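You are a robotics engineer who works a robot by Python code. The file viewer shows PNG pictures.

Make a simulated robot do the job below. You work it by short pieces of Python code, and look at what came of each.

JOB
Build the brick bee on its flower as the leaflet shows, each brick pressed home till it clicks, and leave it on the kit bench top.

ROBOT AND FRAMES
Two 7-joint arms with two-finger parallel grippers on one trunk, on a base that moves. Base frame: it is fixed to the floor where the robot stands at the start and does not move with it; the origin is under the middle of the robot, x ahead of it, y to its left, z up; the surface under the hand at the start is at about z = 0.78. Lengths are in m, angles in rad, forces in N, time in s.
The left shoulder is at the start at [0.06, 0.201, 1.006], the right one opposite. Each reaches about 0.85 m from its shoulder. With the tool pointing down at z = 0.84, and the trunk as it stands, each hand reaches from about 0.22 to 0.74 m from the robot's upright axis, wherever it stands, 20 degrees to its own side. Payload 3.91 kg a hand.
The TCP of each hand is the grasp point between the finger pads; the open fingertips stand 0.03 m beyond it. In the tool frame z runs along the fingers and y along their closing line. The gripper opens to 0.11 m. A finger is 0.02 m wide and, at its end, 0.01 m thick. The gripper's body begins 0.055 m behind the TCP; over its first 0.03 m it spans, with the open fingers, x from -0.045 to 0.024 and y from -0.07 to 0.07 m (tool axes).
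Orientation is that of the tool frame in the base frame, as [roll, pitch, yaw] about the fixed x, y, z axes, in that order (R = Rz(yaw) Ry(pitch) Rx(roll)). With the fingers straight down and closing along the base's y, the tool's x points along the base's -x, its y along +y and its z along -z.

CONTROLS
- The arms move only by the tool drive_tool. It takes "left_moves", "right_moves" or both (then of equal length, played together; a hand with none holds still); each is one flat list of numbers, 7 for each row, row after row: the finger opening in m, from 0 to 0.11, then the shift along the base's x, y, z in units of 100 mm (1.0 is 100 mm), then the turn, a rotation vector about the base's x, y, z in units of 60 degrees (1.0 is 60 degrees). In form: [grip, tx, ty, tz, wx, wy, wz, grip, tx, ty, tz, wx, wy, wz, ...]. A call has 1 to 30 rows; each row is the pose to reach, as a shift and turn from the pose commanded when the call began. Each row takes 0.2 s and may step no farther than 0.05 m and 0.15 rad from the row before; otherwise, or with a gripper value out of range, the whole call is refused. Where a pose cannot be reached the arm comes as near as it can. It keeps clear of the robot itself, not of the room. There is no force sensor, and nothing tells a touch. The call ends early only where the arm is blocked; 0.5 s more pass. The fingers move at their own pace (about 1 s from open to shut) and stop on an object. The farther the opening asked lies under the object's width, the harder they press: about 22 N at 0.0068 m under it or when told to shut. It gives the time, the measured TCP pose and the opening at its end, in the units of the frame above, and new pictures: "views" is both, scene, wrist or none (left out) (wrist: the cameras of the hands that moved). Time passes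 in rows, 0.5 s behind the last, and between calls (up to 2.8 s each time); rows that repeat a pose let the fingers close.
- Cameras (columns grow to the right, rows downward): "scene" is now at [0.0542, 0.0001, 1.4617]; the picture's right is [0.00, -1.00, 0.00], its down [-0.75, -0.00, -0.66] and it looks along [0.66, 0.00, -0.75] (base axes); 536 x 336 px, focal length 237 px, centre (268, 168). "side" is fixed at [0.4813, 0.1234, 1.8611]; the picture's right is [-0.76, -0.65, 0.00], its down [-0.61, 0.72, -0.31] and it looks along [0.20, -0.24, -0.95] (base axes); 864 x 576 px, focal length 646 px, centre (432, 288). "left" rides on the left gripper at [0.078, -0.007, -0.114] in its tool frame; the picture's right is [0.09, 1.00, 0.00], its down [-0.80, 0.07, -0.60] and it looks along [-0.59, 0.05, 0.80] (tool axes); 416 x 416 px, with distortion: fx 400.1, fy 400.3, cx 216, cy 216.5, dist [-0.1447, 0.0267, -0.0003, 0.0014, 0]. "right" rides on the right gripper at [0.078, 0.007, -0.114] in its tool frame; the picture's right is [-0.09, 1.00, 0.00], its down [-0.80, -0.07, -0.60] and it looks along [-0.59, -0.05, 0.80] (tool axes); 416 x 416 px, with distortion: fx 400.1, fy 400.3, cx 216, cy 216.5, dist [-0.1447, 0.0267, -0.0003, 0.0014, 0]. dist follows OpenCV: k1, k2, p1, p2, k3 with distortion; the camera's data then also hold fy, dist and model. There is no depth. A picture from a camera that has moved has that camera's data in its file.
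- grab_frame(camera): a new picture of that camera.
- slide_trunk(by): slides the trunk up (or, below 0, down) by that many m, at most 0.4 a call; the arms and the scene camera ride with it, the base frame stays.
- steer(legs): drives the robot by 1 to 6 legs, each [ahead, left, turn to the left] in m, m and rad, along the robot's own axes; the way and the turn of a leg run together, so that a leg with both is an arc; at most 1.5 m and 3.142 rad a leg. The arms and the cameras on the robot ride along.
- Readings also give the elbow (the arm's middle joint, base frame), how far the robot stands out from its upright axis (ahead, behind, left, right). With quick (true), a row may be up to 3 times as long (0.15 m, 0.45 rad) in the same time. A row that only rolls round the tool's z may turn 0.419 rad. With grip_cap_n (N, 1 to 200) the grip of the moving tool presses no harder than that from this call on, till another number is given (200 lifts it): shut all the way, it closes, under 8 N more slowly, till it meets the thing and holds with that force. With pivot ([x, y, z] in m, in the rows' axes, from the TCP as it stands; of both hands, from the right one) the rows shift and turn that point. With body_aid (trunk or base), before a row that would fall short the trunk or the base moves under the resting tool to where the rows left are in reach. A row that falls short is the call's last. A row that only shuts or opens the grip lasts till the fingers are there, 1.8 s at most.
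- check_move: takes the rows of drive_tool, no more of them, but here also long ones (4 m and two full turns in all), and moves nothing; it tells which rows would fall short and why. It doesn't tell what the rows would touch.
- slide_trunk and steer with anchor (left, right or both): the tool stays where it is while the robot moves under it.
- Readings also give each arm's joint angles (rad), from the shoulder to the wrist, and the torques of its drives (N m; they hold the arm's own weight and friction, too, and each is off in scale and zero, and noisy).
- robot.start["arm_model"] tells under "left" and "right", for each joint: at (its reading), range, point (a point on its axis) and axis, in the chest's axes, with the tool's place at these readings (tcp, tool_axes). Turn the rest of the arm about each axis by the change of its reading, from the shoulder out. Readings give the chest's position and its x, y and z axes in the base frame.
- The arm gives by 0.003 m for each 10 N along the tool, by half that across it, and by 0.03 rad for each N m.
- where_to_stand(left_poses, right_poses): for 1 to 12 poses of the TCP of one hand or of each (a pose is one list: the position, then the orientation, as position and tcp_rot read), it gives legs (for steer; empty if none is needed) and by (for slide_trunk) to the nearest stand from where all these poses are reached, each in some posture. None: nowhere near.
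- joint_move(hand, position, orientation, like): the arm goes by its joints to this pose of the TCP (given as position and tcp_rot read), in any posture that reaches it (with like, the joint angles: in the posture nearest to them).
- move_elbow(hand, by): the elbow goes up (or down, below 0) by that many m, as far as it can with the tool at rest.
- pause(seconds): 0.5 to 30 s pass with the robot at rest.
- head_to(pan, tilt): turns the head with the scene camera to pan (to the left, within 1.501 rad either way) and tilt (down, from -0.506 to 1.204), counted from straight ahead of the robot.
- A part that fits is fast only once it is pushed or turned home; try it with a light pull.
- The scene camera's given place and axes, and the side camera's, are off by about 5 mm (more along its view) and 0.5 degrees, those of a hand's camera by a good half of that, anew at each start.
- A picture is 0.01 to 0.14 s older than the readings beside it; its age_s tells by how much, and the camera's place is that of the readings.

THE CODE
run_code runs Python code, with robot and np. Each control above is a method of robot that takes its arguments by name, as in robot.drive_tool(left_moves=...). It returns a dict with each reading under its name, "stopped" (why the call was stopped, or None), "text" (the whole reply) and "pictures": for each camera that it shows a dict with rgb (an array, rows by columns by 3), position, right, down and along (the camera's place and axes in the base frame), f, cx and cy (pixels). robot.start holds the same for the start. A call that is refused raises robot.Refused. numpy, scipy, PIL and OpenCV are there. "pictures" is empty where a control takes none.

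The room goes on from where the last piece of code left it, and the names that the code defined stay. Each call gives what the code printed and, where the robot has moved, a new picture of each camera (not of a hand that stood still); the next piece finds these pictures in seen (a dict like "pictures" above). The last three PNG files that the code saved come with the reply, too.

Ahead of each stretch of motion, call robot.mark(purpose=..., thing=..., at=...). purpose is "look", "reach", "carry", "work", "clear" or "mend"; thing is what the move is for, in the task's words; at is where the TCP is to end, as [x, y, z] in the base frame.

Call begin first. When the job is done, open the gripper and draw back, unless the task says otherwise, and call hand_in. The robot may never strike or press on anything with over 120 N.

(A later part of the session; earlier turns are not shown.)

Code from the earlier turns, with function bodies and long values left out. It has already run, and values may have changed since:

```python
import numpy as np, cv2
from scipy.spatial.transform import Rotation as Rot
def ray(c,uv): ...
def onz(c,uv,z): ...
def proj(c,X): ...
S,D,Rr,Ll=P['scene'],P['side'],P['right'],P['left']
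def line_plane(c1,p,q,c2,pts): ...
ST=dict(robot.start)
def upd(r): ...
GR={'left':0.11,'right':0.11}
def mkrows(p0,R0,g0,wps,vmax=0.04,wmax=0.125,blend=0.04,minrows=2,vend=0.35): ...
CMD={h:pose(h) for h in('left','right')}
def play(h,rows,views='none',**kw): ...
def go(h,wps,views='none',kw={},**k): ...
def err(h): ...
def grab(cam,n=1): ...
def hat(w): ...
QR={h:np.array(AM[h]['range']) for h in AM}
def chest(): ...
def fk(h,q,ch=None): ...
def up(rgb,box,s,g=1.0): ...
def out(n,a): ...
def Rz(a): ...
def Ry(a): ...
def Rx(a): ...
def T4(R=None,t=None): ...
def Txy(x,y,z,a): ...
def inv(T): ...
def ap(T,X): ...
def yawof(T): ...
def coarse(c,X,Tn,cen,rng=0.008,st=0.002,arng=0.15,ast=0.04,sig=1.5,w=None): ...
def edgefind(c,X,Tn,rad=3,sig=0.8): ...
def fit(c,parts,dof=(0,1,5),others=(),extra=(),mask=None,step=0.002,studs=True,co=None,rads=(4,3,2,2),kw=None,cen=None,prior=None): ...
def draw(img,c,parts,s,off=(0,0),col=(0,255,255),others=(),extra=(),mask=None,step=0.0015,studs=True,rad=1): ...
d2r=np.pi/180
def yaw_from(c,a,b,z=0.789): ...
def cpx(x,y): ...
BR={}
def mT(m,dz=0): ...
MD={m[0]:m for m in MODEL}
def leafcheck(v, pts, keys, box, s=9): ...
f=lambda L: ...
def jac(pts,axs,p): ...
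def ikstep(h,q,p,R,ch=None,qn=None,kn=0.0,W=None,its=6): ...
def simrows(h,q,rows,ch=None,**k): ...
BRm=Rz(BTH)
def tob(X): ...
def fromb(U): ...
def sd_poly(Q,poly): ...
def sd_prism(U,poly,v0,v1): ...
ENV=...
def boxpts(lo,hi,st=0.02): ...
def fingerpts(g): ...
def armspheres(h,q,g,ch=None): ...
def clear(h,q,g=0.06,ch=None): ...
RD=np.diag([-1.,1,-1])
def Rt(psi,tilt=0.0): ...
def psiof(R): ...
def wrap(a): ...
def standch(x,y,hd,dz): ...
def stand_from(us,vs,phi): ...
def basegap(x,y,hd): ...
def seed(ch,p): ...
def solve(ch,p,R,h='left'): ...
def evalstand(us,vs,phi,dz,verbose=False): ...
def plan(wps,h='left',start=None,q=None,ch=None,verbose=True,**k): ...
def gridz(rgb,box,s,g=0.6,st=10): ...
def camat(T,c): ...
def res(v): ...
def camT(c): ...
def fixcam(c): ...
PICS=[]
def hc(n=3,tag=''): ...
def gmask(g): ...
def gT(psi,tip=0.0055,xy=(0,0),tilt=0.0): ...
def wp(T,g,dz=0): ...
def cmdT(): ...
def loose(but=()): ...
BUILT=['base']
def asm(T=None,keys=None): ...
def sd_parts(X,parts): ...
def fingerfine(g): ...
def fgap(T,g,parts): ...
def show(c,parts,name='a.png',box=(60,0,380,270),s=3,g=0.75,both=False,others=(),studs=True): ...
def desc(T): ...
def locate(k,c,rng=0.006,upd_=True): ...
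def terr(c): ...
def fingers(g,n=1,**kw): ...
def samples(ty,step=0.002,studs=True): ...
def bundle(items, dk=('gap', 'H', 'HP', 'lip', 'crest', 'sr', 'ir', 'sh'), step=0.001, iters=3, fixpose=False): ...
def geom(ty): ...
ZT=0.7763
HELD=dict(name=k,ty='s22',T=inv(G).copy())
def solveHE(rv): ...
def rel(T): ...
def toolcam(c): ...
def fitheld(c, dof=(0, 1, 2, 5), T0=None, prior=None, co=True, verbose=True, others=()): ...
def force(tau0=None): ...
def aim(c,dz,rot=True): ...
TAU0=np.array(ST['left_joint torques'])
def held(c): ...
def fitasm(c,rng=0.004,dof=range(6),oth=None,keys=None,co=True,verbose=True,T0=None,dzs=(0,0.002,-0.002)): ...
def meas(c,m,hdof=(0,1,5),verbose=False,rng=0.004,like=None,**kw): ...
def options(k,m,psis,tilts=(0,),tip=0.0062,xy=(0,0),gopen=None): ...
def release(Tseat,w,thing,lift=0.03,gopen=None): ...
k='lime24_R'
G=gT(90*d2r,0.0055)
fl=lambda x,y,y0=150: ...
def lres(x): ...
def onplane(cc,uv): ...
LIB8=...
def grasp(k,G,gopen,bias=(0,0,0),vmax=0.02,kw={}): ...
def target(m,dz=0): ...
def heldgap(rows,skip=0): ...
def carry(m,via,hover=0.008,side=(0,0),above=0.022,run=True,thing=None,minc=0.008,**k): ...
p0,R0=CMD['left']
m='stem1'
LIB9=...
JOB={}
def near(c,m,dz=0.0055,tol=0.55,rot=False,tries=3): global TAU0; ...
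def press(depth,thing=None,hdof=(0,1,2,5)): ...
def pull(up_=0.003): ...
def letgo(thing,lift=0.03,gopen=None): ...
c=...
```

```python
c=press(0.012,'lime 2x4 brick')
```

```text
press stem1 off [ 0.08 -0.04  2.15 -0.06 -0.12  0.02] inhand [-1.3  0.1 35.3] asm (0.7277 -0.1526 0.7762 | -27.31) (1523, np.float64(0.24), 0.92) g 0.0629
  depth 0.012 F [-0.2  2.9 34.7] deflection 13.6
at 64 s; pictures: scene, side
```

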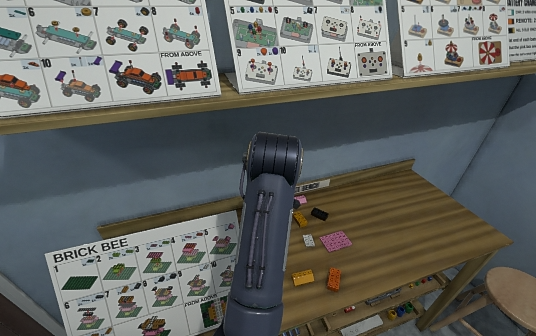

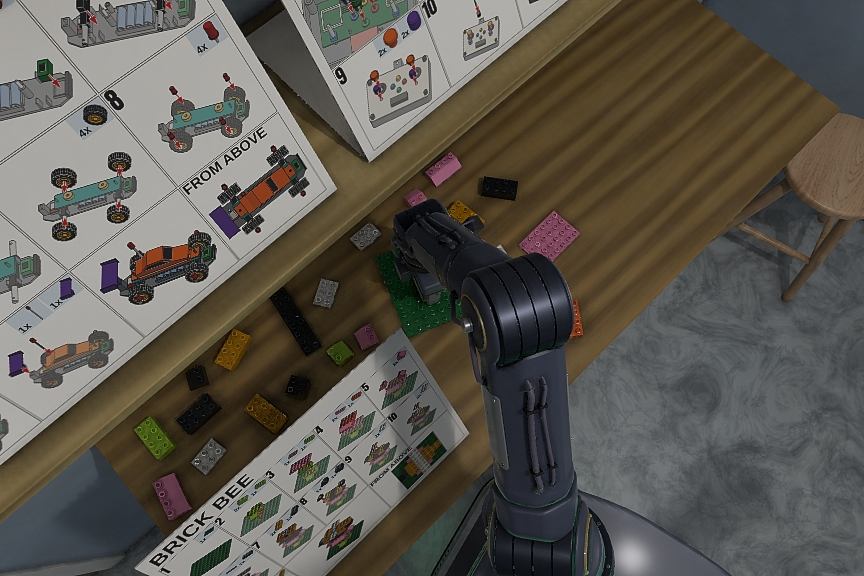

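```python
def partcheck(c,keys,Ta=None,dof=(0,1,2),extra=()):
    Ta=c['Ta'] if Ta is None else Ta; allp=dict(zip(BUILT,asm(Ta))); res={}
    for kk in keys:
        oth=[v for k_,v in allp.items() if k_!=kk]+list(extra); ty,T=MD[kk][1],Ta@mT(MD[kk])
        Dm,st=fit(c,[(ty,T)],dof=dof,mask=c['mask'],others=oth,step=0.001,rads=(3,2,1.5,1.5))
        res[kk]=inv(T)@Dm@T; print('  ',kk,rel(res[kk]),'n',st['n'],'rms %.2f inl %.2f'%(st['rms'],st['inl']),st['sd'].round(2))
    return res
for cc in PICS[-4:]:
    Tb_=fitasm(cc,keys=['base'],oth=[(HELD['ty'],cc['Tb']),('s22',cc['Ta']@mT(MD['leafA']))],T0=cc['Ta'],dzs=(0,),co=False); partcheck(cc,['leafA'],Tb_,extra=[(HELD['ty'],cc['Tb'])]); partcheck(cc,['leafA'],Tb_,dof=(2,),extra=[(HELD['ty'],cc['Tb'])])
cc=PICS[-1]; g=cc['g']; ct=toolcam(cc)
tips=np.array([[x,s*(g/2+y),0.03] for s in(-1,1) for x in(0.0095,) for y in(0,0.005,0.009)])
ims=[]
for box in ((85,110,165,180),(280,125,360,195)):
    a=up(cc['rgb'],box,10,0.55)
    for u in (proj(ct,tips)-box[:2])*10: cv2.circle(a,(int(u[0]),int(u[1])),3,(255,0,0),-1)
    ims.append(a)
out('a.png',np.hstack(ims))
```

```text
asm (0.7261 -0.1527 0.7754 | -27.47) tilt [0.18 0.03] n 1473 rms 0.25 inl 0.89 sd [0.02 0.03 0.04 0.08 0.09 0.04]
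   leafA [ 0.05 -0.02 -0.03  0.    0.    0.  ] n 298 rms 0.22 inl 0.94 [0.02 0.04 0.13]
   leafA [ 0.    0.   -0.09  0.    0.    0.  ] n 298 rms 0.22 inl 0.94 [0.06]
asm (0.7256 -0.1537 0.7767 | -27.50) tilt [0.1  0.03] n 1380 rms 0.24 inl 0.93 sd [0.02 0.02 0.04 0.1  0.09 0.04]
   leafA [ 0.05  0.03 -0.07  0.    0.    0.  ] n 298 rms 0.22 inl 0.97 [0.03 0.04 0.13]
   leafA [ 0.    0.   -0.01  0.    0.    0.  ] n 298 rms 0.23 inl 0.97 [0.06]
asm (0.7276 -0.1526 0.7762 | -27.32) tilt [ 0.12 -0.03] n 1328 rms 0.25 inl 0.92 sd [0.02 0.03 0.05 0.11 0.1  0.04]
   leafA [ 0.03  0.05 -0.11  0.    0.    0.  ] n 297 rms 0.22 inl 0.98 [0.02 0.04 0.13]
   leafA [ 0.    0.   -0.01  0.    0.    0.  ] n 297 rms 0.23 inl 0.96 [0.06]
asm (0.7277 -0.1526 0.7762 | -27.32) tilt [0.11 0.01] n 1329 rms 0.25 inl 0.92 sd [0.02 0.03 0.05 0.11 0.1  0.04]
   leafA [ 0.03  0.05 -0.13  0.    0.    0.  ] n 297 rms 0.22 inl 0.98 [0.02 0.04 0.12]
   leafA [ 0.  0. -0.  0.  0.  0.] n 297 rms 0.22 inl 0.97 [0.05]
at 64 s; pictures: a.png
```

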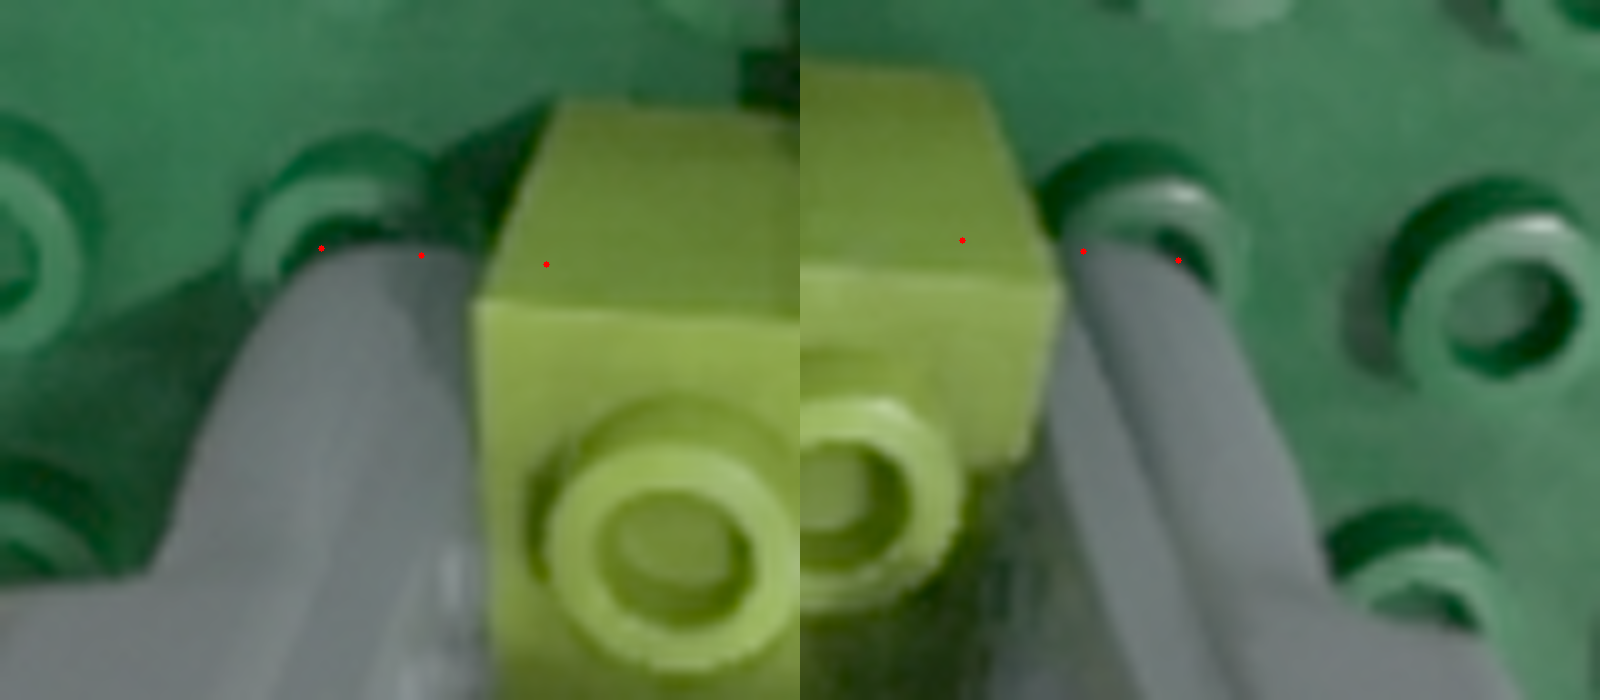

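```python
pre=[c_ for c_ in PICS if c_['tag'].startswith('pre')]; print([(c_['tag'],c_['g']) for c_ in pre])
ims=[]
for cc,b1,b2 in ((pre[0],(120,125,160,190),(270,135,310,200)),(pre[1],(90,122,130,187),(300,140,340,205))):
    g=cc['g']; ct=toolcam(cc); tips=np.array([[x,s*(g/2),0.03] for s in(-1,1) for x in(0.00946,-0.00946)]); print(proj(ct,tips))
    for box in (b1,b2):
        a=gridz(cc['rgb'],box,11,0.6,5)
        for u in (proj(ct,tips)-box[:2])*11: cv2.circle(a,(int(u[0]),int(u[1])),3,(255,0,0),-1)
        ims.append(a)
out('a.png',np.hstack(ims))
```

```text
[('pre limeslope_R', 0.0562), ('press leafA', 0.0309), ('press leafA', 0.0309), ('press leafA', 0.0309), ('press leafA', 0.0309), ('pre lime24_R', 0.084), ('press stem1', 0.0629), ('press stem1', 0.0629)]
[[148.0803 137.0946]
 [148.3385 178.0688]
 [288.1473 148.3836]
 [279.8661 188.0551]]
[[179.8724 139.4264]
 [178.1683 180.2441]
 [257.1227 145.657 ]
 [250.6821 185.7514]]
at 64 s; pictures: a.png
```

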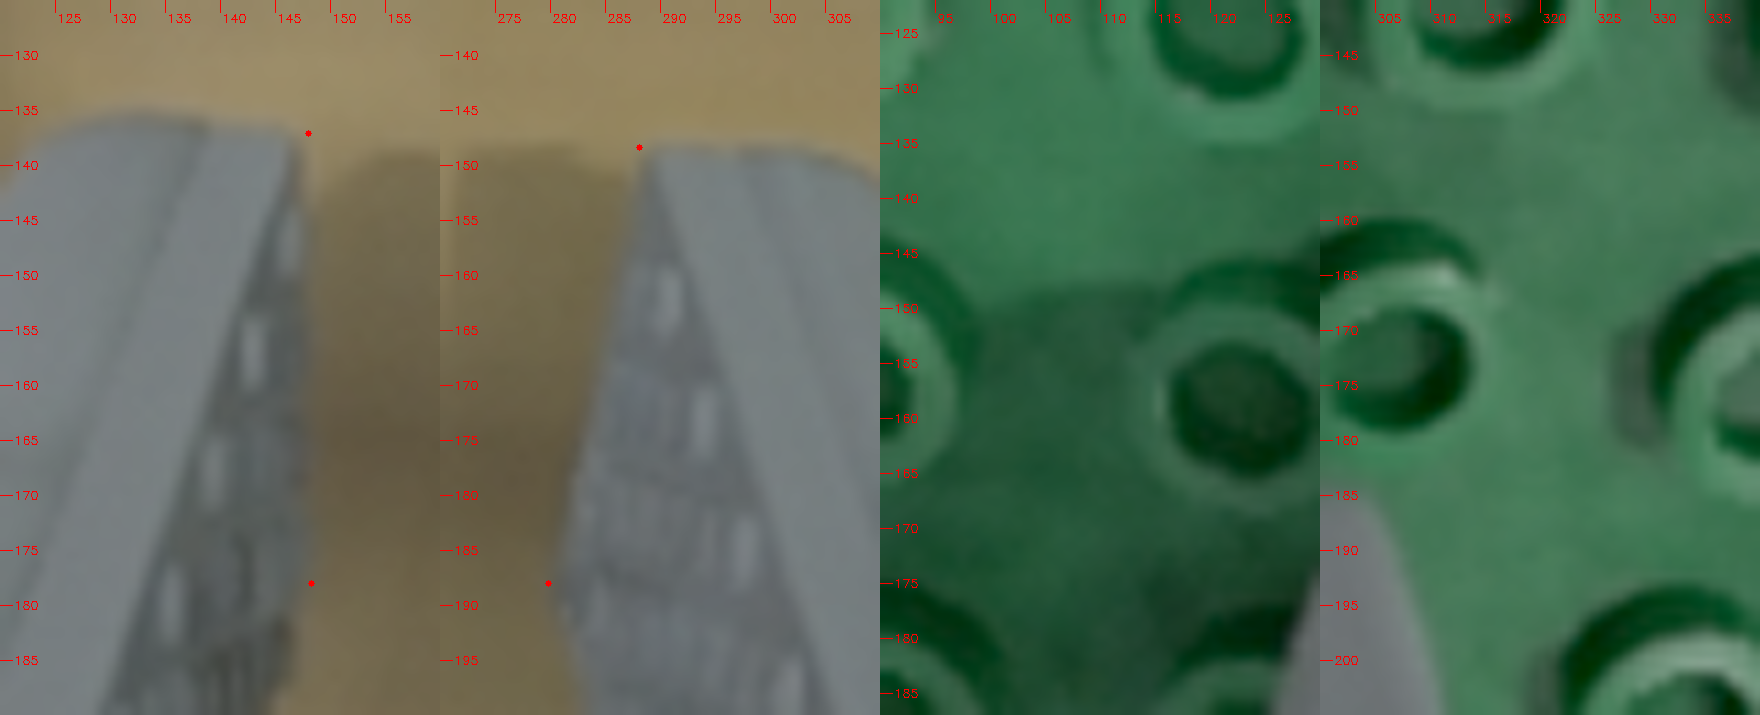

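```python
Ts=JOB['Tseat']; p,R=Ts[:3,3],Ts[:3,:3]
robot.mark(purpose='mend',thing='lime 2x4 brick',at=[float(x) for x in p+[0,0,0.0062]])
rows=[(p+[0,0,-0.004],R,0),(p+[0,0,0.0022],R,0),(p+[0,0,0.0022],R,0.070),(p+[0,0,0.0062],R,0.070),(p+[0,0,0.0062],R,0.070),(p+[0,0,0.0062],R,0.0)]
r=play('left',rows); HELD['T']=T4(None,[0,0,0.004])@HELD['T']
c=meas(hc(3,'regrip'),m,hdof=(0,1,2,5),dzs=(0,)); HELD['T']=c['Th']; JOB['Tseat']=aim(c,0,rot=False); TAU0=np.array(ST['left_joint torques'])
c=press(0.008,'lime 2x4 brick')
```

```text
regrip off [ 0.04 -0.    2.09  0.03  0.01  0.1 ] inhand [-0.6  0.1 39.9] asm (0.7261 -0.1536 0.7756 | -27.19) (1594, np.float64(0.23), 0.93) g 0.0625
press stem1 off [ 0.04  0.05  0.24 -0.05 -0.23  0.03] inhand [-0.6  0.1 39.9] asm (0.7260 -0.1546 0.7762 | -27.25) (1597, np.float64(0.26), 0.92) g 0.0625
  depth 0.008 F [-1.   1.1 19.7] deflection 8.3
at 67 s; pictures: scene, side
```

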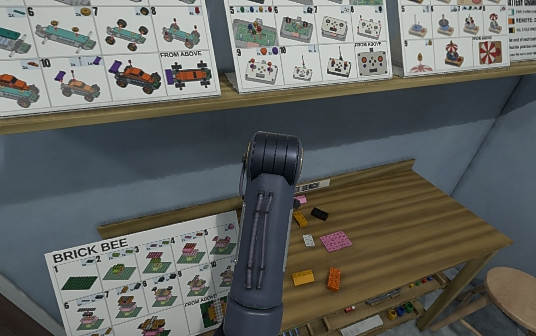

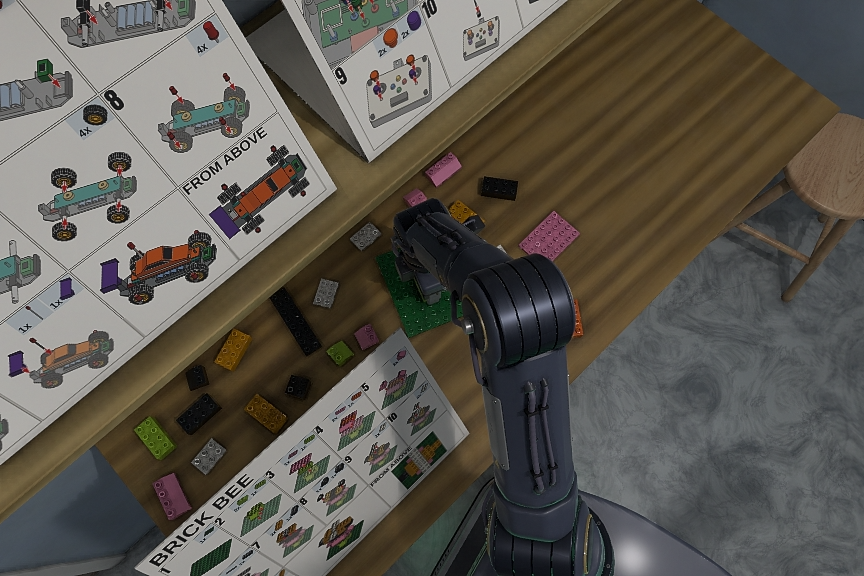

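```python
c=press(0.011,'lime 2x4 brick')
Tb_=fitasm(c,keys=['base'],oth=[(HELD['ty'],c['Tb']),('s22',c['Ta']@mT(MD['leafA']))],T0=c['Ta'],dzs=(0,),co=False); partcheck(c,['leafA','stem1'],Tb_,dof=(2,),extra=[(HELD['ty'],c['Tb'])]);partcheck(c,['leafA','stem1'],Tb_,extra=[(HELD['ty'],c['Tb'])])
c=pull()
out('a.png',up(c['rgb'],(110,30,330,230),5,0.7))
```

```text
press stem1 off [ 0.15  0.02 -0.08 -0.05 -0.3  -0.12] inhand [-0.6  0.1 39.7] asm (0.7263 -0.1542 0.7756 | -27.18) (1588, np.float64(0.26), 0.91) g 0.0625
  depth 0.011 F [-2.   1.8 25.7] deflection 10.1
asm (0.7262 -0.1542 0.7756 | -27.19) tilt [0.09 0.1 ] n 1392 rms 0.25 inl 0.90 sd [0.02 0.03 0.05 0.1  0.1  0.04]
   leafA [ 0.    0.   -0.17  0.    0.    0.  ] n 297 rms 0.27 inl 0.94 [0.08]
   stem1 [ 0.    0.   -0.03  0.    0.    0.  ] n 545 rms 0.23 inl 0.89 [0.04]
   leafA [ 0.03  0.09 -0.44  0.    0.    0.  ] n 297 rms 0.27 inl 0.93 [0.03 0.05 0.17]
   stem1 [ 0.08  0.05 -0.12  0.    0.    0.  ] n 548 rms 0.23 inl 0.89 [0.03 0.05 0.1 ]
pull stem1 off [ 0.14  0.03 -0.09 -0.06 -0.29 -0.12] inhand [-0.6  0.1 39.7] asm (0.7254 -0.1538 0.7788 | -27.11) (1587, np.float64(0.25), 0.91) g 0.0625
  plate rose 3.2 holds
at 69 s; pictures: scene, side, a.png
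```

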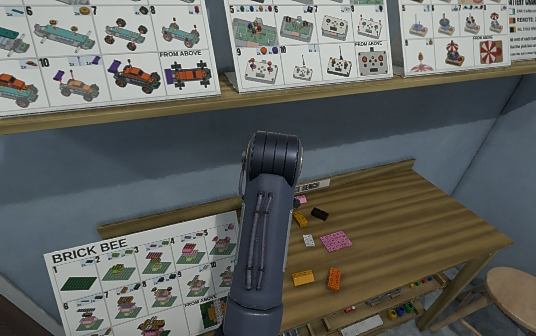

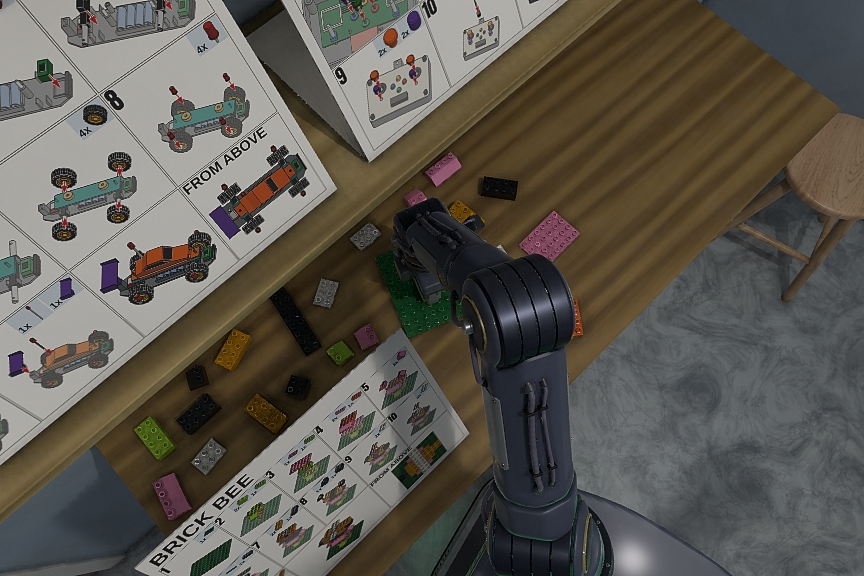

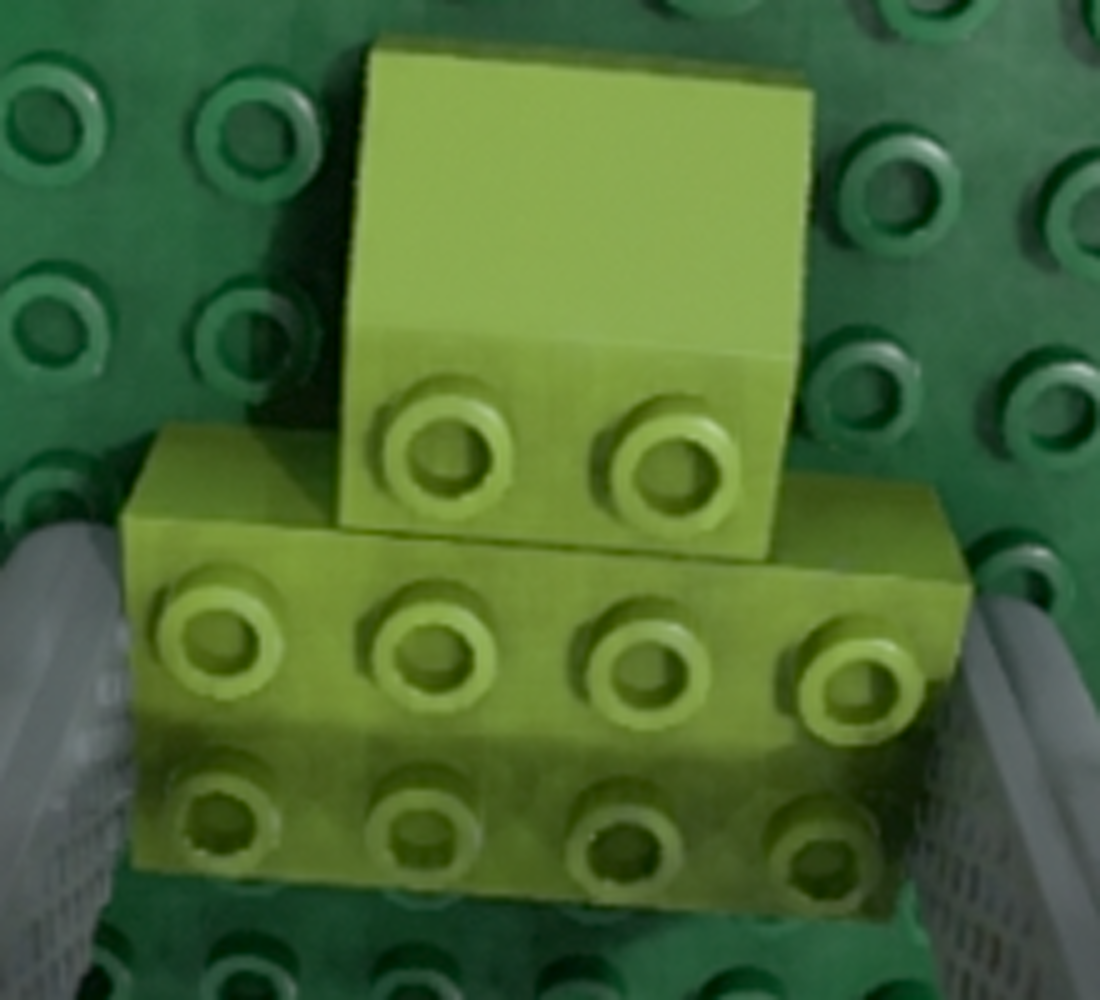

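```python
def gT(psi,tip=0.0092,xy=(0,0),tilt=0.0,roll=0.0):
    R=Rz(psi)@Ry(-tilt)@Rx(roll)@RD; c=np.array([xy[0],xy[1],tip+0.0095*abs(np.sin(tilt))]); return T4(R,c-R[:,2]*0.03)
def natural(T,q=None,ch=None):
    q=np.array(ST['left_joint angles']) if q is None else q.copy(); p0,R0,*_=fk('left',q,ch)
    d=wrap(psiof(T)-psiof(R0)); dq=wrap(np.arctan2(*(T[:2,3]-[0.35,0.06])[::-1])-np.arctan2(*(p0[:2]-[0.35,0.06])[::-1]))
    q7=q[6]+d-dq
    if q7>3.0: d-=2*np.pi
    if q7<-3.0: d+=2*np.pi
    W=[(p0+(T[:3,3]-p0)*f,Rt(psiof(R0)+d*f),0) for f in(0.33,0.66)]+[wp(T,0)]
    Q,E=simrows('left',q,mkrows(p0,R0,0,W,vmax=0.05,wmax=0.25,blend=0),ch); return Q[-1],E[-1]
def clear2(q,g=0.05,ch=None):
    X,r,nm=armspheres('left',q,g,ch); U=tob(X); o=[]
    for ks in(('leaflet',),('shelf','bracket'),('wall','splash')):
        d=np.min([sd_prism(U,*ENV[k_])-r for k_ in ks],0); i=d.argmin(); o.append('%d %s'%(d[i]*1000,nm[i]))
    return o
print(tob(fk('left',ST['left_joint angles'])[2][1]))
for k_,pss in (('limeslope_L',(90,-90)),('lime24_L',(0,180,90,-90)),('pinkslope4_L',(90,-90)),('pinkslope2_L',(90,-90)),('black22',(0,180,90,-90)),('yellow24_L2',(0,180,90,-90)),('white_L',(0,180)),('blackslope',(90,-90))):
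    for ps in pss:
        T=BR[k_][1]@gT(ps*d2r); q,e=natural(T); print(k_,ps,'W %.0f e %.3f'%(psiof(T)/d2r,e),clear2(q),q.round(2))
```

```text
[-0.099   0.0515  1.0056]
limeslope_L 90 W 83 e 0.000 ['15 fore2', '73 fore1', '109 hand'] [ 0.82  0.41 -0.68  1.8   0.32  0.68  1.26]
limeslope_L -90 W -97 e 0.000 ['15 fore2', '73 fore1', '109 hand'] [ 1.36  0.34  0.01  1.8  -0.13  0.66 -1.52]
lime24_L 0 W 174 e 0.000 ['-15 elbow', '125 elbow', '-8 hand'] [ 1.64  0.95 -0.83  0.78  0.85  1.32  2.27]
lime24_L 180 W -6 e 0.000 ['17 fore1', '113 upper', '43 wrist'] [ 1.84  0.85 -0.24  0.78  0.34  1.21 -0.71]
lime24_L 90 W -96 e 0.000 ['16 fore1', '114 elbow', '25 finger'] [ 1.96  0.85  0.07  0.78  0.07  1.19 -2.17]
lime24_L -90 W 84 e 0.000 ['6 elbow', '116 elbow', '25 finger'] [ 1.73  0.89 -0.55  0.78  0.6   1.26  0.77]
pinkslope4_L 90 W 72 e 0.000 ['12 fore2', '89 upper', '99 hand'] [ 1.81  0.75 -0.52  1.12  0.61  1.1   0.31]
pinkslope4_L -90 W -108 e 0.000 ['7 fore2', '96 elbow', '99 hand'] [ 2.13  0.7   0.09  1.12  0.13  1.01 -2.57]
pinkslope2_L 90 W -113 e 0.000 ['10 fore2', '74 fore1', '114 hand'] [ 1.27  0.34  0.06  1.84 -0.23  0.65 -1.58]
pinkslope2_L -90 W 67 e 0.000 ['9 fore2', '77 fore1', '114 hand'] [ 0.71  0.4  -0.64  1.84  0.22  0.65  1.19]
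black22 0 W 113 e 0.000 ['19 fore2', '62 upper', '103 hand'] [ 1.01  0.46 -0.76  1.73  0.51  0.76  1.43]
black22 180 W -67 e 0.000 ['17 fore2', '73 fore1', '103 hand'] [ 1.52  0.37 -0.08  1.73  0.06  0.69 -1.36]
black22 90 W -157 e 0.000 ['16 fore2', '78 fore1', '90 hand'] [ 1.78  0.37  0.24  1.73 -0.14  0.7  -2.78]
black22 -90 W 23 e 0.000 ['19 fore2', '67 elbow', '118 hand'] [ 1.27  0.39 -0.41  1.73  0.26  0.71  0.05]
yellow24_L2 0 W -176 e 0.000 ['21 fore2', '54 upper', '82 hand'] [ 1.06  0.6  -0.99  1.63  0.78  0.92  2.37]
yellow24_L2 180 W 4 e 0.000 ['20 fore2', '61 elbow', '120 hand'] [ 1.5   0.43 -0.32  1.63  0.29  0.77 -0.43]
yellow24_L2 90 W -86 e 0.000 ['18 fore2', '71 elbow', '100 hand'] [ 1.74  0.42 -0.    1.63  0.09  0.75 -1.85]
yellow24_L2 -90 W 94 e 0.000 ['21 fore2', '55 upper', '100 hand'] [ 1.26  0.49 -0.66  1.63  0.52  0.82  0.97]
white_L 0 W -85 e 0.000 ['20 fore2', '74 elbow', '91 hand'] [ 1.95  0.57  0.01  1.34  0.15  0.9  -2.07]
white_L 180 W 95 e 0.000 ['25 fore2', '64 upper', '91 hand'] [ 1.57  0.64 -0.62  1.34  0.62  1.    0.78]
blackslope 90 W -120 e 0.000 ['38 fore1', '89 elbow', '-12 hand'] [ 1.81  0.76  0.17  0.92 -0.08  1.12 -2.34]
blackslope -90 W 60 e 0.000 ['36 upper', '89 elbow', '-12 hand'] [ 1.52  0.8  -0.48  0.92  0.46  1.16  0.56]
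at 69 s; pictures: none, as the robot has not moved
```

```python
for dz in (0.03,0.06,0.09):
    ch=(chest()[0]+[0,0,dz],chest()[1]); print('dz',dz)
    for k_,ps in (('limeslope_L',90),('lime24_L',180),('pinkslope4_L',90),('pinkslope2_L',90),('black22',-90),('yellow24_L2',180),('blackslope',-90),('pinkslope4_R',90)):
        T=BR[k_][1]@gT(ps*d2r); q,e=natural(T,ch=ch); q2,e2=natural(T4(None,[0,0,0.07])@T,ch=ch); print('  ',k_,'e %.3f'%e,clear2(q,ch=ch),'q4 %.2f'%q[3],'| +7cm',clear2(q2,ch=ch)[:2])
    for m_ in ('head','w4','back'):
        T=T4(None,[0,0,0.03])@BR['green'][1]@mT(MD[m_])@gT(0); q,e=natural(T,ch=ch); print('  ',m_,'e %.3f'%e,clear2(q,ch=ch))
```

```text
dz 0.03
   limeslope_L e 0.000 ['21 fore2', '54 fore1', '109 hand'] q4 1.80 | +7cm ['36 hand', '53 fore1']
   lime24_L e 0.000 ['28 fore1', '98 upper', '43 wrist'] q4 0.78 | +7cm ['64 fore1', '74 upper']
   pinkslope4_L e 0.000 ['18 fore2', '73 upper', '99 hand'] q4 1.12 | +7cm ['39 hand', '56 upper']
   pinkslope2_L e 0.000 ['14 fore2', '55 fore1', '114 hand'] q4 1.84 | +7cm ['24 hand', '57 fore2']
   black22 e 0.000 ['24 fore2', '49 elbow', '118 hand'] q4 1.73 | +7cm ['-2 hand', '47 fore1']
   yellow24_L2 e 0.000 ['24 fore2', '44 elbow', '120 hand'] q4 1.63 | +7cm ['-2 hand', '44 fore1']
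   blackslope e 0.000 ['49 upper', '74 elbow', '-12 hand'] q4 0.92 | +7cm ['79 upper', '52 elbow']
   pinkslope4_R e 0.000 ['67 elbow', '158 elbow', '11 wrist'] q4 0.33 | +7cm ['78 elbow', '131 elbow']
   head e 0.000 ['92 hand', '18 fore2', '104 hand']
   w4 e 0.000 ['52 hand', '23 fore2', '115 hand']
   back e 0.000 ['62 hand', '42 fore2', '159 hand']
dz 0.06
   limeslope_L e 0.000 ['25 fore2', '36 fore1', '109 hand'] q4 1.79 | +7cm ['36 hand', '37 fore1']
   lime24_L e 0.000 ['37 fore1', '85 upper', '43 wrist'] q4 0.76 | +7cm ['77 fore1', '58 upper']
   pinkslope4_L e 0.000 ['22 fore2', '59 upper', '99 hand'] q4 1.11 | +7cm ['39 hand', '41 upper']
   pinkslope2_L e 0.000 ['18 fore2', '37 fore1', '114 hand'] q4 1.83 | +7cm ['24 hand', '41 fore1']
   black22 e 0.000 ['28 fore2', '32 elbow', '118 hand'] q4 1.72 | +7cm ['-2 hand', '31 fore1']
   yellow24_L2 e 0.000 ['29 fore2', '30 elbow', '120 hand'] q4 1.62 | +7cm ['-2 hand', '30 fore1']
   blackslope e 0.000 ['61 fore1', '59 elbow', '-12 hand'] q4 0.91 | +7cm ['95 upper', '34 upper']
   pinkslope4_R e 0.000 ['71 elbow', '148 elbow', '11 wrist'] q4 0.31 | +7cm ['90 elbow', '112 elbow']
   head e 0.000 ['92 hand', '6 fore2', '104 hand']
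   w4 e 0.000 ['52 hand', '14 fore2', '115 hand']
   back e 0.000 ['62 hand', '33 fore2', '159 hand']
dz 0.09
   limeslope_L e 0.000 ['28 fore2', '20 fore1', '109 hand'] q4 1.78 | +7cm ['36 hand', '22 fore1']
   lime24_L e 0.000 ['44 fore1', '74 upper', '44 wrist'] q4 0.74 | +7cm ['83 hand', '43 upper']
   pinkslope4_L e 0.000 ['25 fore2', '48 upper', '99 hand'] q4 1.09 | +7cm ['39 hand', '27 elbow']
   pinkslope2_L e 0.000 ['22 fore2', '21 fore1', '114 hand'] q4 1.81 | +7cm ['24 hand', '25 fore1']
   black22 e 0.000 ['31 fore2', '17 elbow', '118 hand'] q4 1.71 | +7cm ['-2 hand', '17 fore1']
   yellow24_L2 e 0.000 ['29 hand', '17 elbow', '120 hand'] q4 1.61 | +7cm ['-2 hand', '17 fore1']
   blackslope e 0.000 ['69 fore1', '47 elbow', '-12 hand'] q4 0.89 | +7cm ['108 fore1', '18 upper']
   pinkslope4_R e 0.000 ['73 elbow', '144 elbow', '11 wrist'] q4 0.24 | +7cm ['100 elbow', '96 elbow']
   head e 0.000 ['92 hand', '-4 fore2', '104 hand']
   w4 e 0.000 ['52 hand', '5 fore2', '115 hand']
   back e 0.000 ['62 hand', '23 fore2', '159 hand']
at 69 s; pictures: none, as the robot has not moved
```

```python
def flat(p0,R0,rows):
    o=[]; prev=np.zeros(3)
    for p,R,g in rows:
        v=Rot.from_matrix(R@R0.T).as_rotvec(); n=np.linalg.norm(v)
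        if n>1.0:
            v2=v*(1-2*np.pi/n)
            if np.linalg.norm(v2-prev)<np.linalg.norm(v-prev): v=v2
        prev=v; o+=[float(np.clip(g,0,0.11))]+list((p-p0)*10)+list(v/(np.pi/3))
    return [float(x) for x in o]
TIPZ=0.0333
def fingerfine(g):
    F=np.vstack([boxpts(np.array([-0.01,0,0.005]),np.array([0.01,0.01,TIPZ]),0.003),boxpts(np.array([-0.0115,0,-0.03]),np.array([0.0115,0.017,0.008]),0.005)])+[0,g/2,0]
    return np.vstack([F,F*[1,-1,1]])
def fingerpts(g):
    F=np.vstack([boxpts(np.array([-0.01,0,-0.01]),np.array([0.01,0.01,TIPZ]),0.01),boxpts(np.array([-0.012,0,-0.055]),np.array([0.012,0.02,-0.01]),0.015)])+[0,g/2,0]
    return np.vstack([F,F*[1,-1,1]])
def trunk(by):
    z0=ST['chest position'][2]; r=upd(robot.slide_trunk(by=by)); p,R=CMD['left']; CMD['left']=(p+[0,0,by],R); print('trunk',z0,ST['chest position'][2],r['stopped'],err('left')); return r
cp=JOB['press']; BUILT.append(m); BR['green'][1]=Txy(0.7261,-0.1537,ZT,-27.2*d2r)
Ts=JOB['Trel']; p,R=Ts[:3,3],Ts[:3,:3]
robot.mark(purpose='clear',thing='lime 2x4 brick',at=[float(x) for x in p+[0,0,0.04]])
r=play('left',[(p,R,0),(p,R,0),(p,R,0.074)]); HELD.clear(); trunk(0.04)
k='limeslope_L'; G=gT(90*d2r,0.0092,(0,0.0025)); Tg=BR[k][1]@G; print(fgap(Tg,0.048,loose([k])))
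Tp=T4(None,[0,-0.004,0.045])@Tg
rows,Q,C,E=plan([wp(Tp,0.048)],vmax=0.03); print([c_[0] for c_ in C])
rows2,Q2,C2,E2=plan([wp(Tg,0.048)],start=rows[-1],q=Q[-1],vmax=0.015); print([c_[0] for c_ in C2])
```

```text
trunk 1.0056 1.0453 None (array([-1.2527, -0.086 , -0.6607]), array([0.0156, 0.0301, 0.1222]))
2.2
rows 8 ikerr 0.0000 minclear (0.0409, 'leaflet', 'fore2') at 4 end (0.0431, 'leaflet', 'fore2') q [ 0.8   0.4  -0.69  1.8   0.3   0.69  1.28] lim 0.84 j 4
[0.0606, 0.0581, 0.051, 0.0427, 0.0409, 0.0419, 0.0427, 0.0431]
rows 5 ikerr 0.0000 minclear (0.0162, 'foot', 'finger') at 4 end (0.0162, 'foot', 'finger') q [ 0.9   0.5  -0.61  1.8   0.4   0.59  1.19] lim 0.85 j 4
[0.0396, 0.0319, 0.0222, 0.0171, 0.0162]
at 72 s; pictures: scene, right, left, side
```

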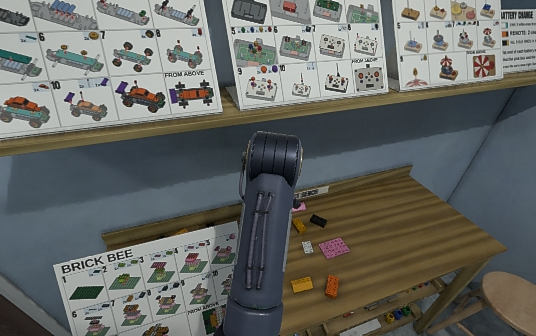

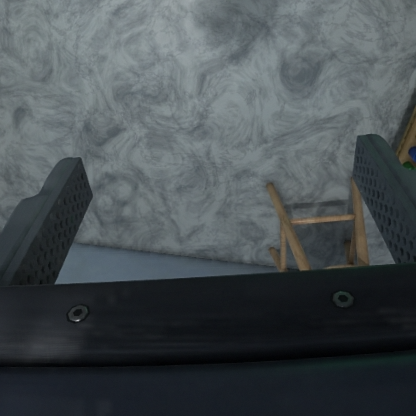

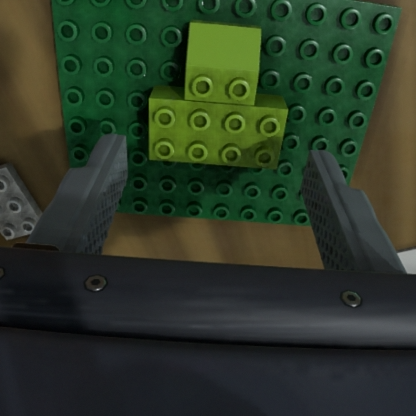

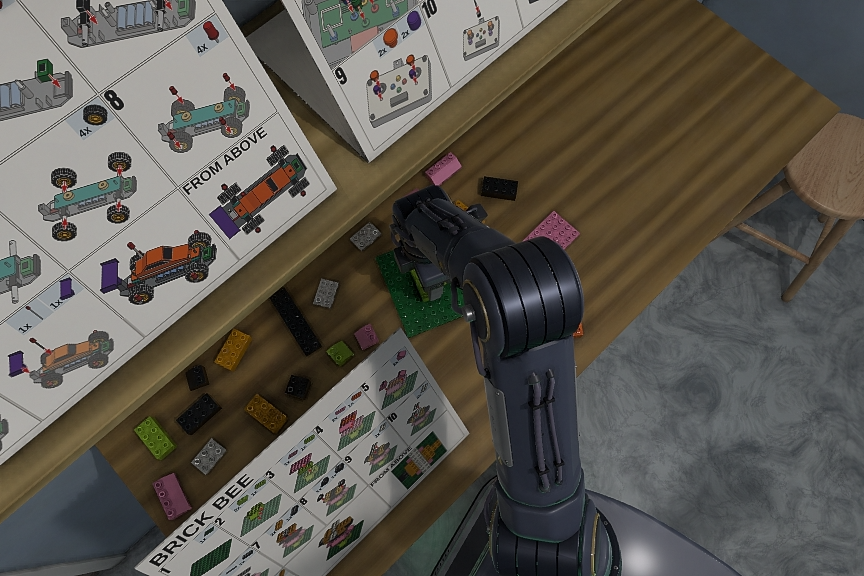

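```python
S2=grab('scene',3)
robot.mark(purpose='reach',thing='second lime slope brick',at=[float(x) for x in Tg[:3,3]])
r=play('left',rows); print('dq',(np.array(ST['left_joint angles'])-Q[-1]).round(2),clear2(np.array(ST['left_joint angles'])))
c=hc(3,'pre '+k); print(terr(c)); locate(k,c); locate('pinkslope2_L',c); locate('blackplate',c); locate('black22',c)
show(c,loose()+asm(),box=(0,0,416,280),s=3)
out('b.png',gridz(S2['rgb'],(0,40,536,260),3,0.8,20))
```

```text
dq [-0.    0.   -0.01  0.    0.01  0.01 -0.01] ['42 fore2', '48 fore1', '126 hand']
(array([ 0. , -0.6,  0.2]), array([ 0.02,  0.2 , -0.05]))
limeslope_L moved [-2.7 -0.5] -0.4 (0.7535 0.0350 0.7763 | -7.14) n 206 rms 0.24 inl 0.87 | z free (0.7535 0.0348 0.7767 | -7.11) 0.21 0.88
pinkslope2_L moved [-2.8 -0.2] 0.2 (0.7385 -0.0144 0.7763 | 157.63) n 136 rms 0.27 inl 0.76 | z free (0.7385 -0.0144 0.7763 | 157.65) 0.23 0.76
blackplate moved [-2.4 -1.3] -0.2 (0.8524 0.0437 0.7763 | 164.28) n 353 rms 0.23 inl 0.94 | z free (0.8527 0.0441 0.7755 | 164.30) 0.20 0.93
black22 moved [-3. -1.] 2.0 (0.7674 0.1232 0.7763 | 114.96) n 101 rms 0.35 inl 0.70 | z free (0.7675 0.1242 0.7751 | 114.73) 0.27 0.72
<string>:62: RuntimeWarning: invalid value encountered in cast
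at 75 s; pictures: scene, left, side, a.png, b.png
```

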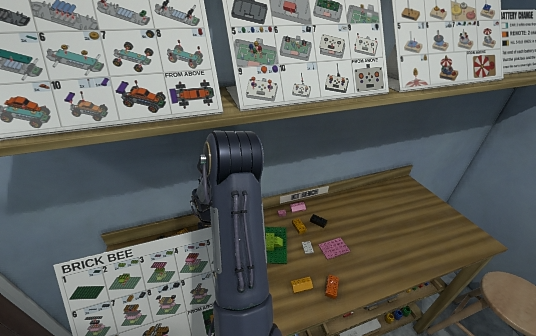

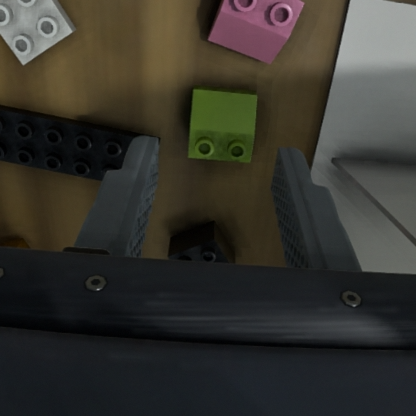

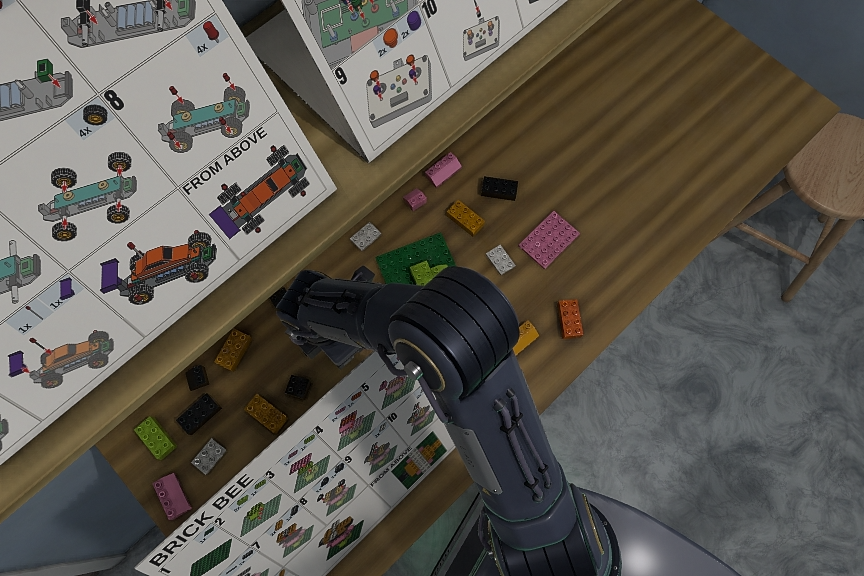

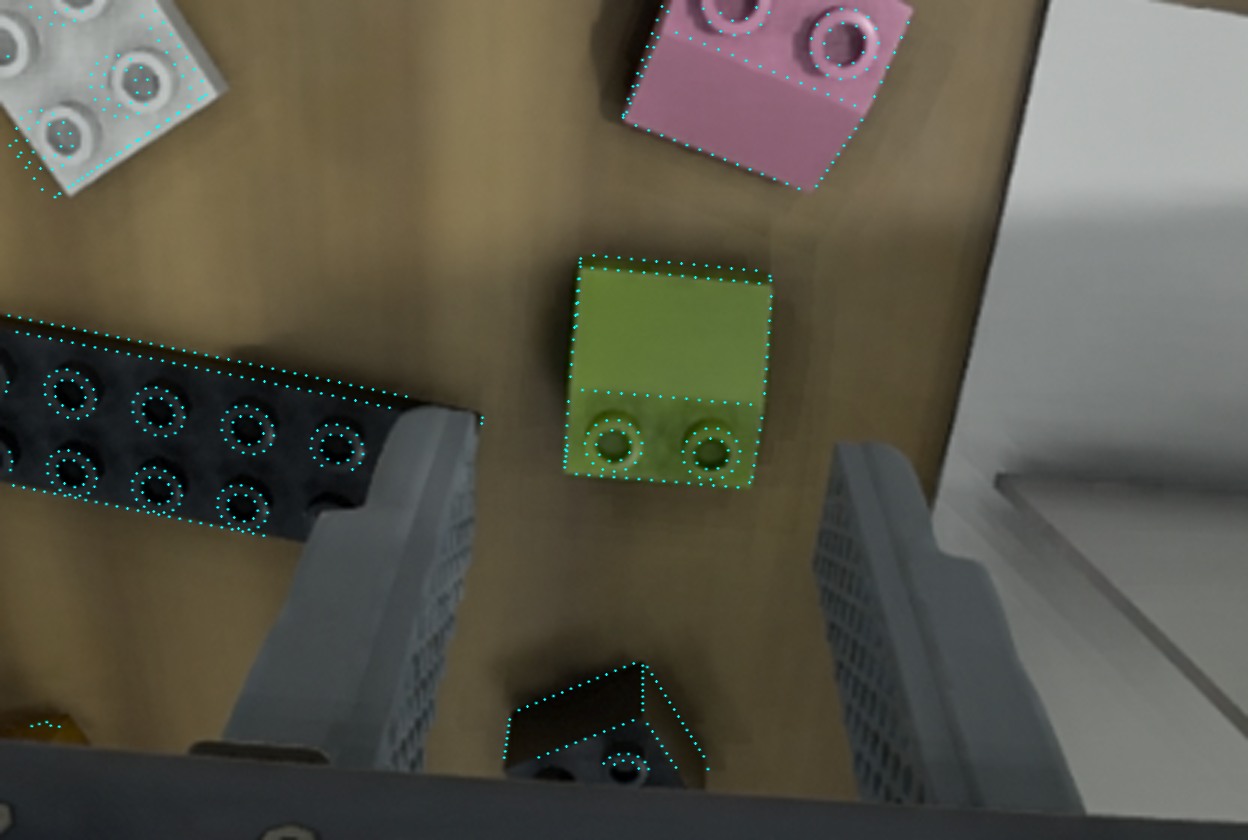

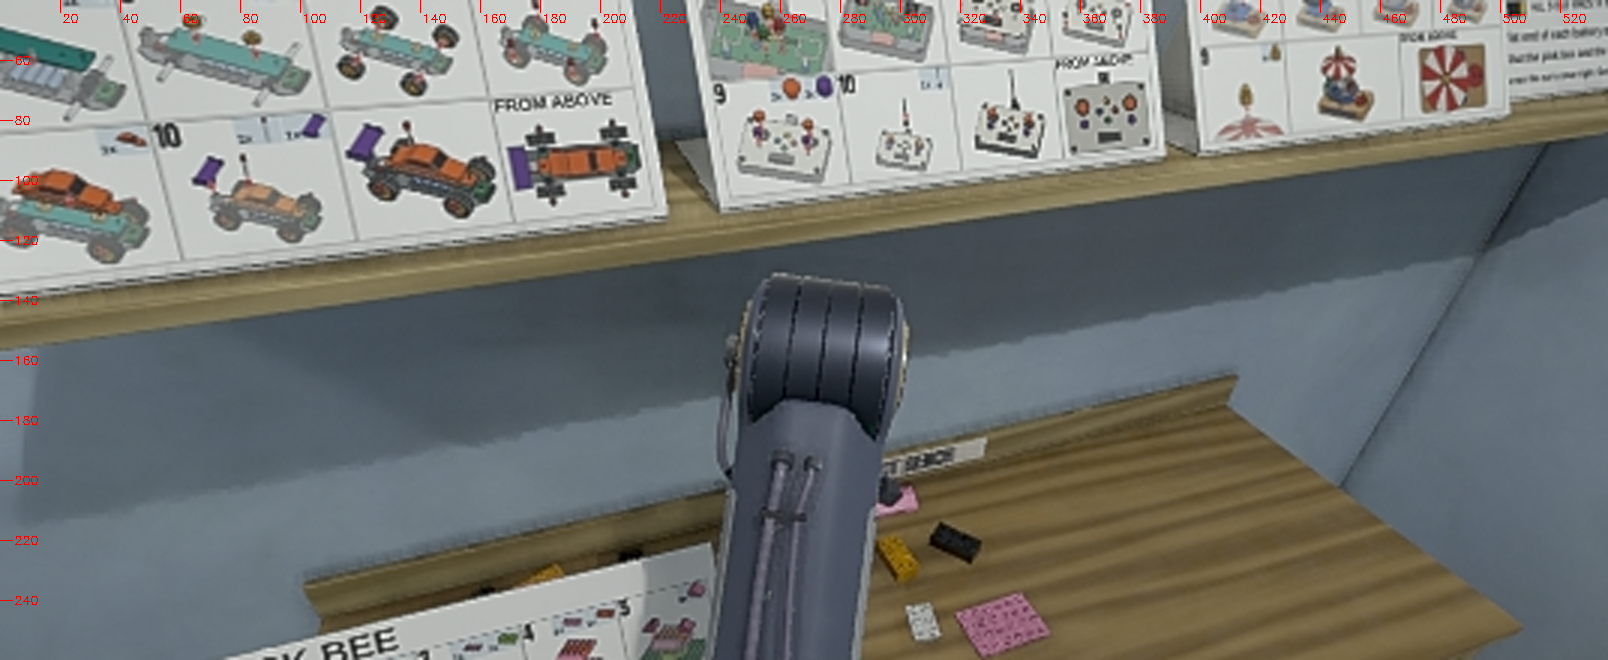

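```python
U0=tob(onz(c,(997/3,478/3),0.779)); print('rib foot',U0,'foot rear',tob(onz(c,[(1047/3,0),(935/3,510/3)],0.779)))
def onv(cc,uv,v):
    o=tob(cc['position']); d=ray(cc,uv)[0]@BRm; return o+d*(v-o[1])/d[1]
for uv in ((1120/3,613/3),(1246/3,745/3)): print(onv(c,uv,U0[1]))
print('rib base line',tob(onz(c,(1246/3,497/3),0.779)))
print('shelf',tob(line_plane(S2,(0,40+348/3),(1600/3,40+134/3),D,[(0,893/1.7),(530/1.7,440/1.7),(1058/1.7,0)])))
print('shelf',tob(line_plane(S2,(0,40+348/3),(1600/3,40+134/3),S,[(253/2.5,6/2.5),(1340/2.5,48/2.5)])))
print('splash foot',tob(onz(S2,[(322/3,40+617/3),(1226/3,40+404/3)],ZT)))
print('check bricks',tob(onz(S2,(1002/3,40+624/3),ZT+0.006)),tob(BR['pinkplate'][1][:3,3]))
```

```text
rib foot [0.2378 0.0881 0.779 ] foot rear [[0.2491 0.006  0.779 ]
 [0.248  0.0959 0.779 ]]
[0.2281 0.0881 0.8224]
[0.2197 0.0881 0.8538]
rib base line [0.1875 0.0872 0.779 ]
shelf [[ 0.2487  0.3956  1.3006]
 [ 0.2553  0.0609  1.2952]
 [ 0.2567 -0.3793  1.2915]]
shelf [[ 0.2855  0.4701  1.2839]
 [ 0.2642 -0.5625  1.2868]]
splash foot [[ 0.4824  0.4516  0.7763]
 [ 0.4724 -0.9476  0.7763]]
check bricks [ 0.2019 -0.3382  0.7823] [ 0.2047 -0.3425  0.7763]
at 75 s; pictures: none, as the robot has not moved
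```

```python
ENV['rib1']=([(0.06,0.776),(0.240,0.776),(0.188,0.995)],0.083,0.093); ENV['rib2']=([(0.06,0.776),(0.240,0.776),(0.188,0.995)],0.333,0.346)
ENV['foot']=([(0.056,0.77),(0.251,0.77),(0.251,0.780),(0.056,0.780)],0.002,0.425)
ENV['shelf']=([(0.250,1.287),(0.52,1.287),(0.52,1.7),(0.250,1.7)],-1.2,0.48)
def clear2(q,g=0.05,ch=None):
    X,r,nm=armspheres('left',q,g,ch); U=tob(X); o=[]
    for ks in(('leaflet','rib1','rib2'),('shelf','bracket'),('wall','splash')):
        d=np.min([sd_prism(U,*ENV[k_])-r for k_ in ks],0); i=d.argmin(); o.append('%d %s'%(d[i]*1000,nm[i]))
    return o
for k_ in ('white_mid','yellow24_L1','yellow24_L2','blackslope','black24_L','white_L','lime24_L','pinkslope4_L'): BR[k_][1][:2,3]+=[-0.003,-0.0015]
Tg=BR[k][1]@G; print(fgap(Tg,0.048,loose([k])))
rows2,Q2,C2,E2=plan([wp(Tg,0.048)],vmax=0.015); print(C2)
if min(x[0] for x in C2)>0.011:
    c=grasp(k,G,0.048,vmax=0.015); print(clear2(np.array(ST['left_joint angles'])))
    p0,R0=CMD['left']; m='leafB'
    via=[(p0+[0.002,0,0.045],R0,0),(fromb([0.335,-0.02,0.868]),Rt(50*d2r),0),(fromb([0.33,-0.085,0.868]),Rt(-30*d2r),0)]
    c=carry(m,via,side=(0,0.0035),above=0.03,thing='second lime slope brick',wmax=0.14,run=False)
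```

```text
1.9
rows 5 ikerr 0.0000 minclear (0.0138, 'rib1', 'hand') at 4 end (0.0138, 'rib1', 'hand') q [ 0.89  0.5  -0.62  1.81  0.41  0.59  1.18] lim 0.84 j 4
[(0.0252, 'rib1', 'hand'), (0.0217, 'rib1', 'hand'), (0.0181, 'rib1', 'hand'), (0.0151, 'rib1', 'hand'), (0.0138, 'rib1', 'hand')]
width 0.0305 terr (array([ 1.4, -1.8,  1.3]), array([-0.21, -0.17, -0.04]))
planned [ 2.5 -0.  39.2] seen [ 2.03  0.09 39.11] rms 0.24 inl 0.81 [0.11 0.05 0.22 0.28] table z 0.7777
held [ 2.    0.08 39.1 ] rot [-0.   -0.14  0.01] n 235 rms 0.24 inl 0.81 sd [0.13 0.2  0.22 1.24 0.71 0.79]
['13 hand', '48 fore1', '112 hand']
rows 29 ikerr 0.0000 minclear (0.0189, 'rib1', 'hand') 0 q [ 1.    0.5   0.05  1.7  -0.36  0.68 -1.32] lim 0.84 gaps [13, 32, 25, 26, 28, 30, 31, 34, 34, 34, 34, 33, 28, 27, 24, 24, 23, 22, 21, 21, 20, 19, 18, 18, 17, 16, 15, 4, 4]
NOT RUN
at 77 s; pictures: scene, left, side
```

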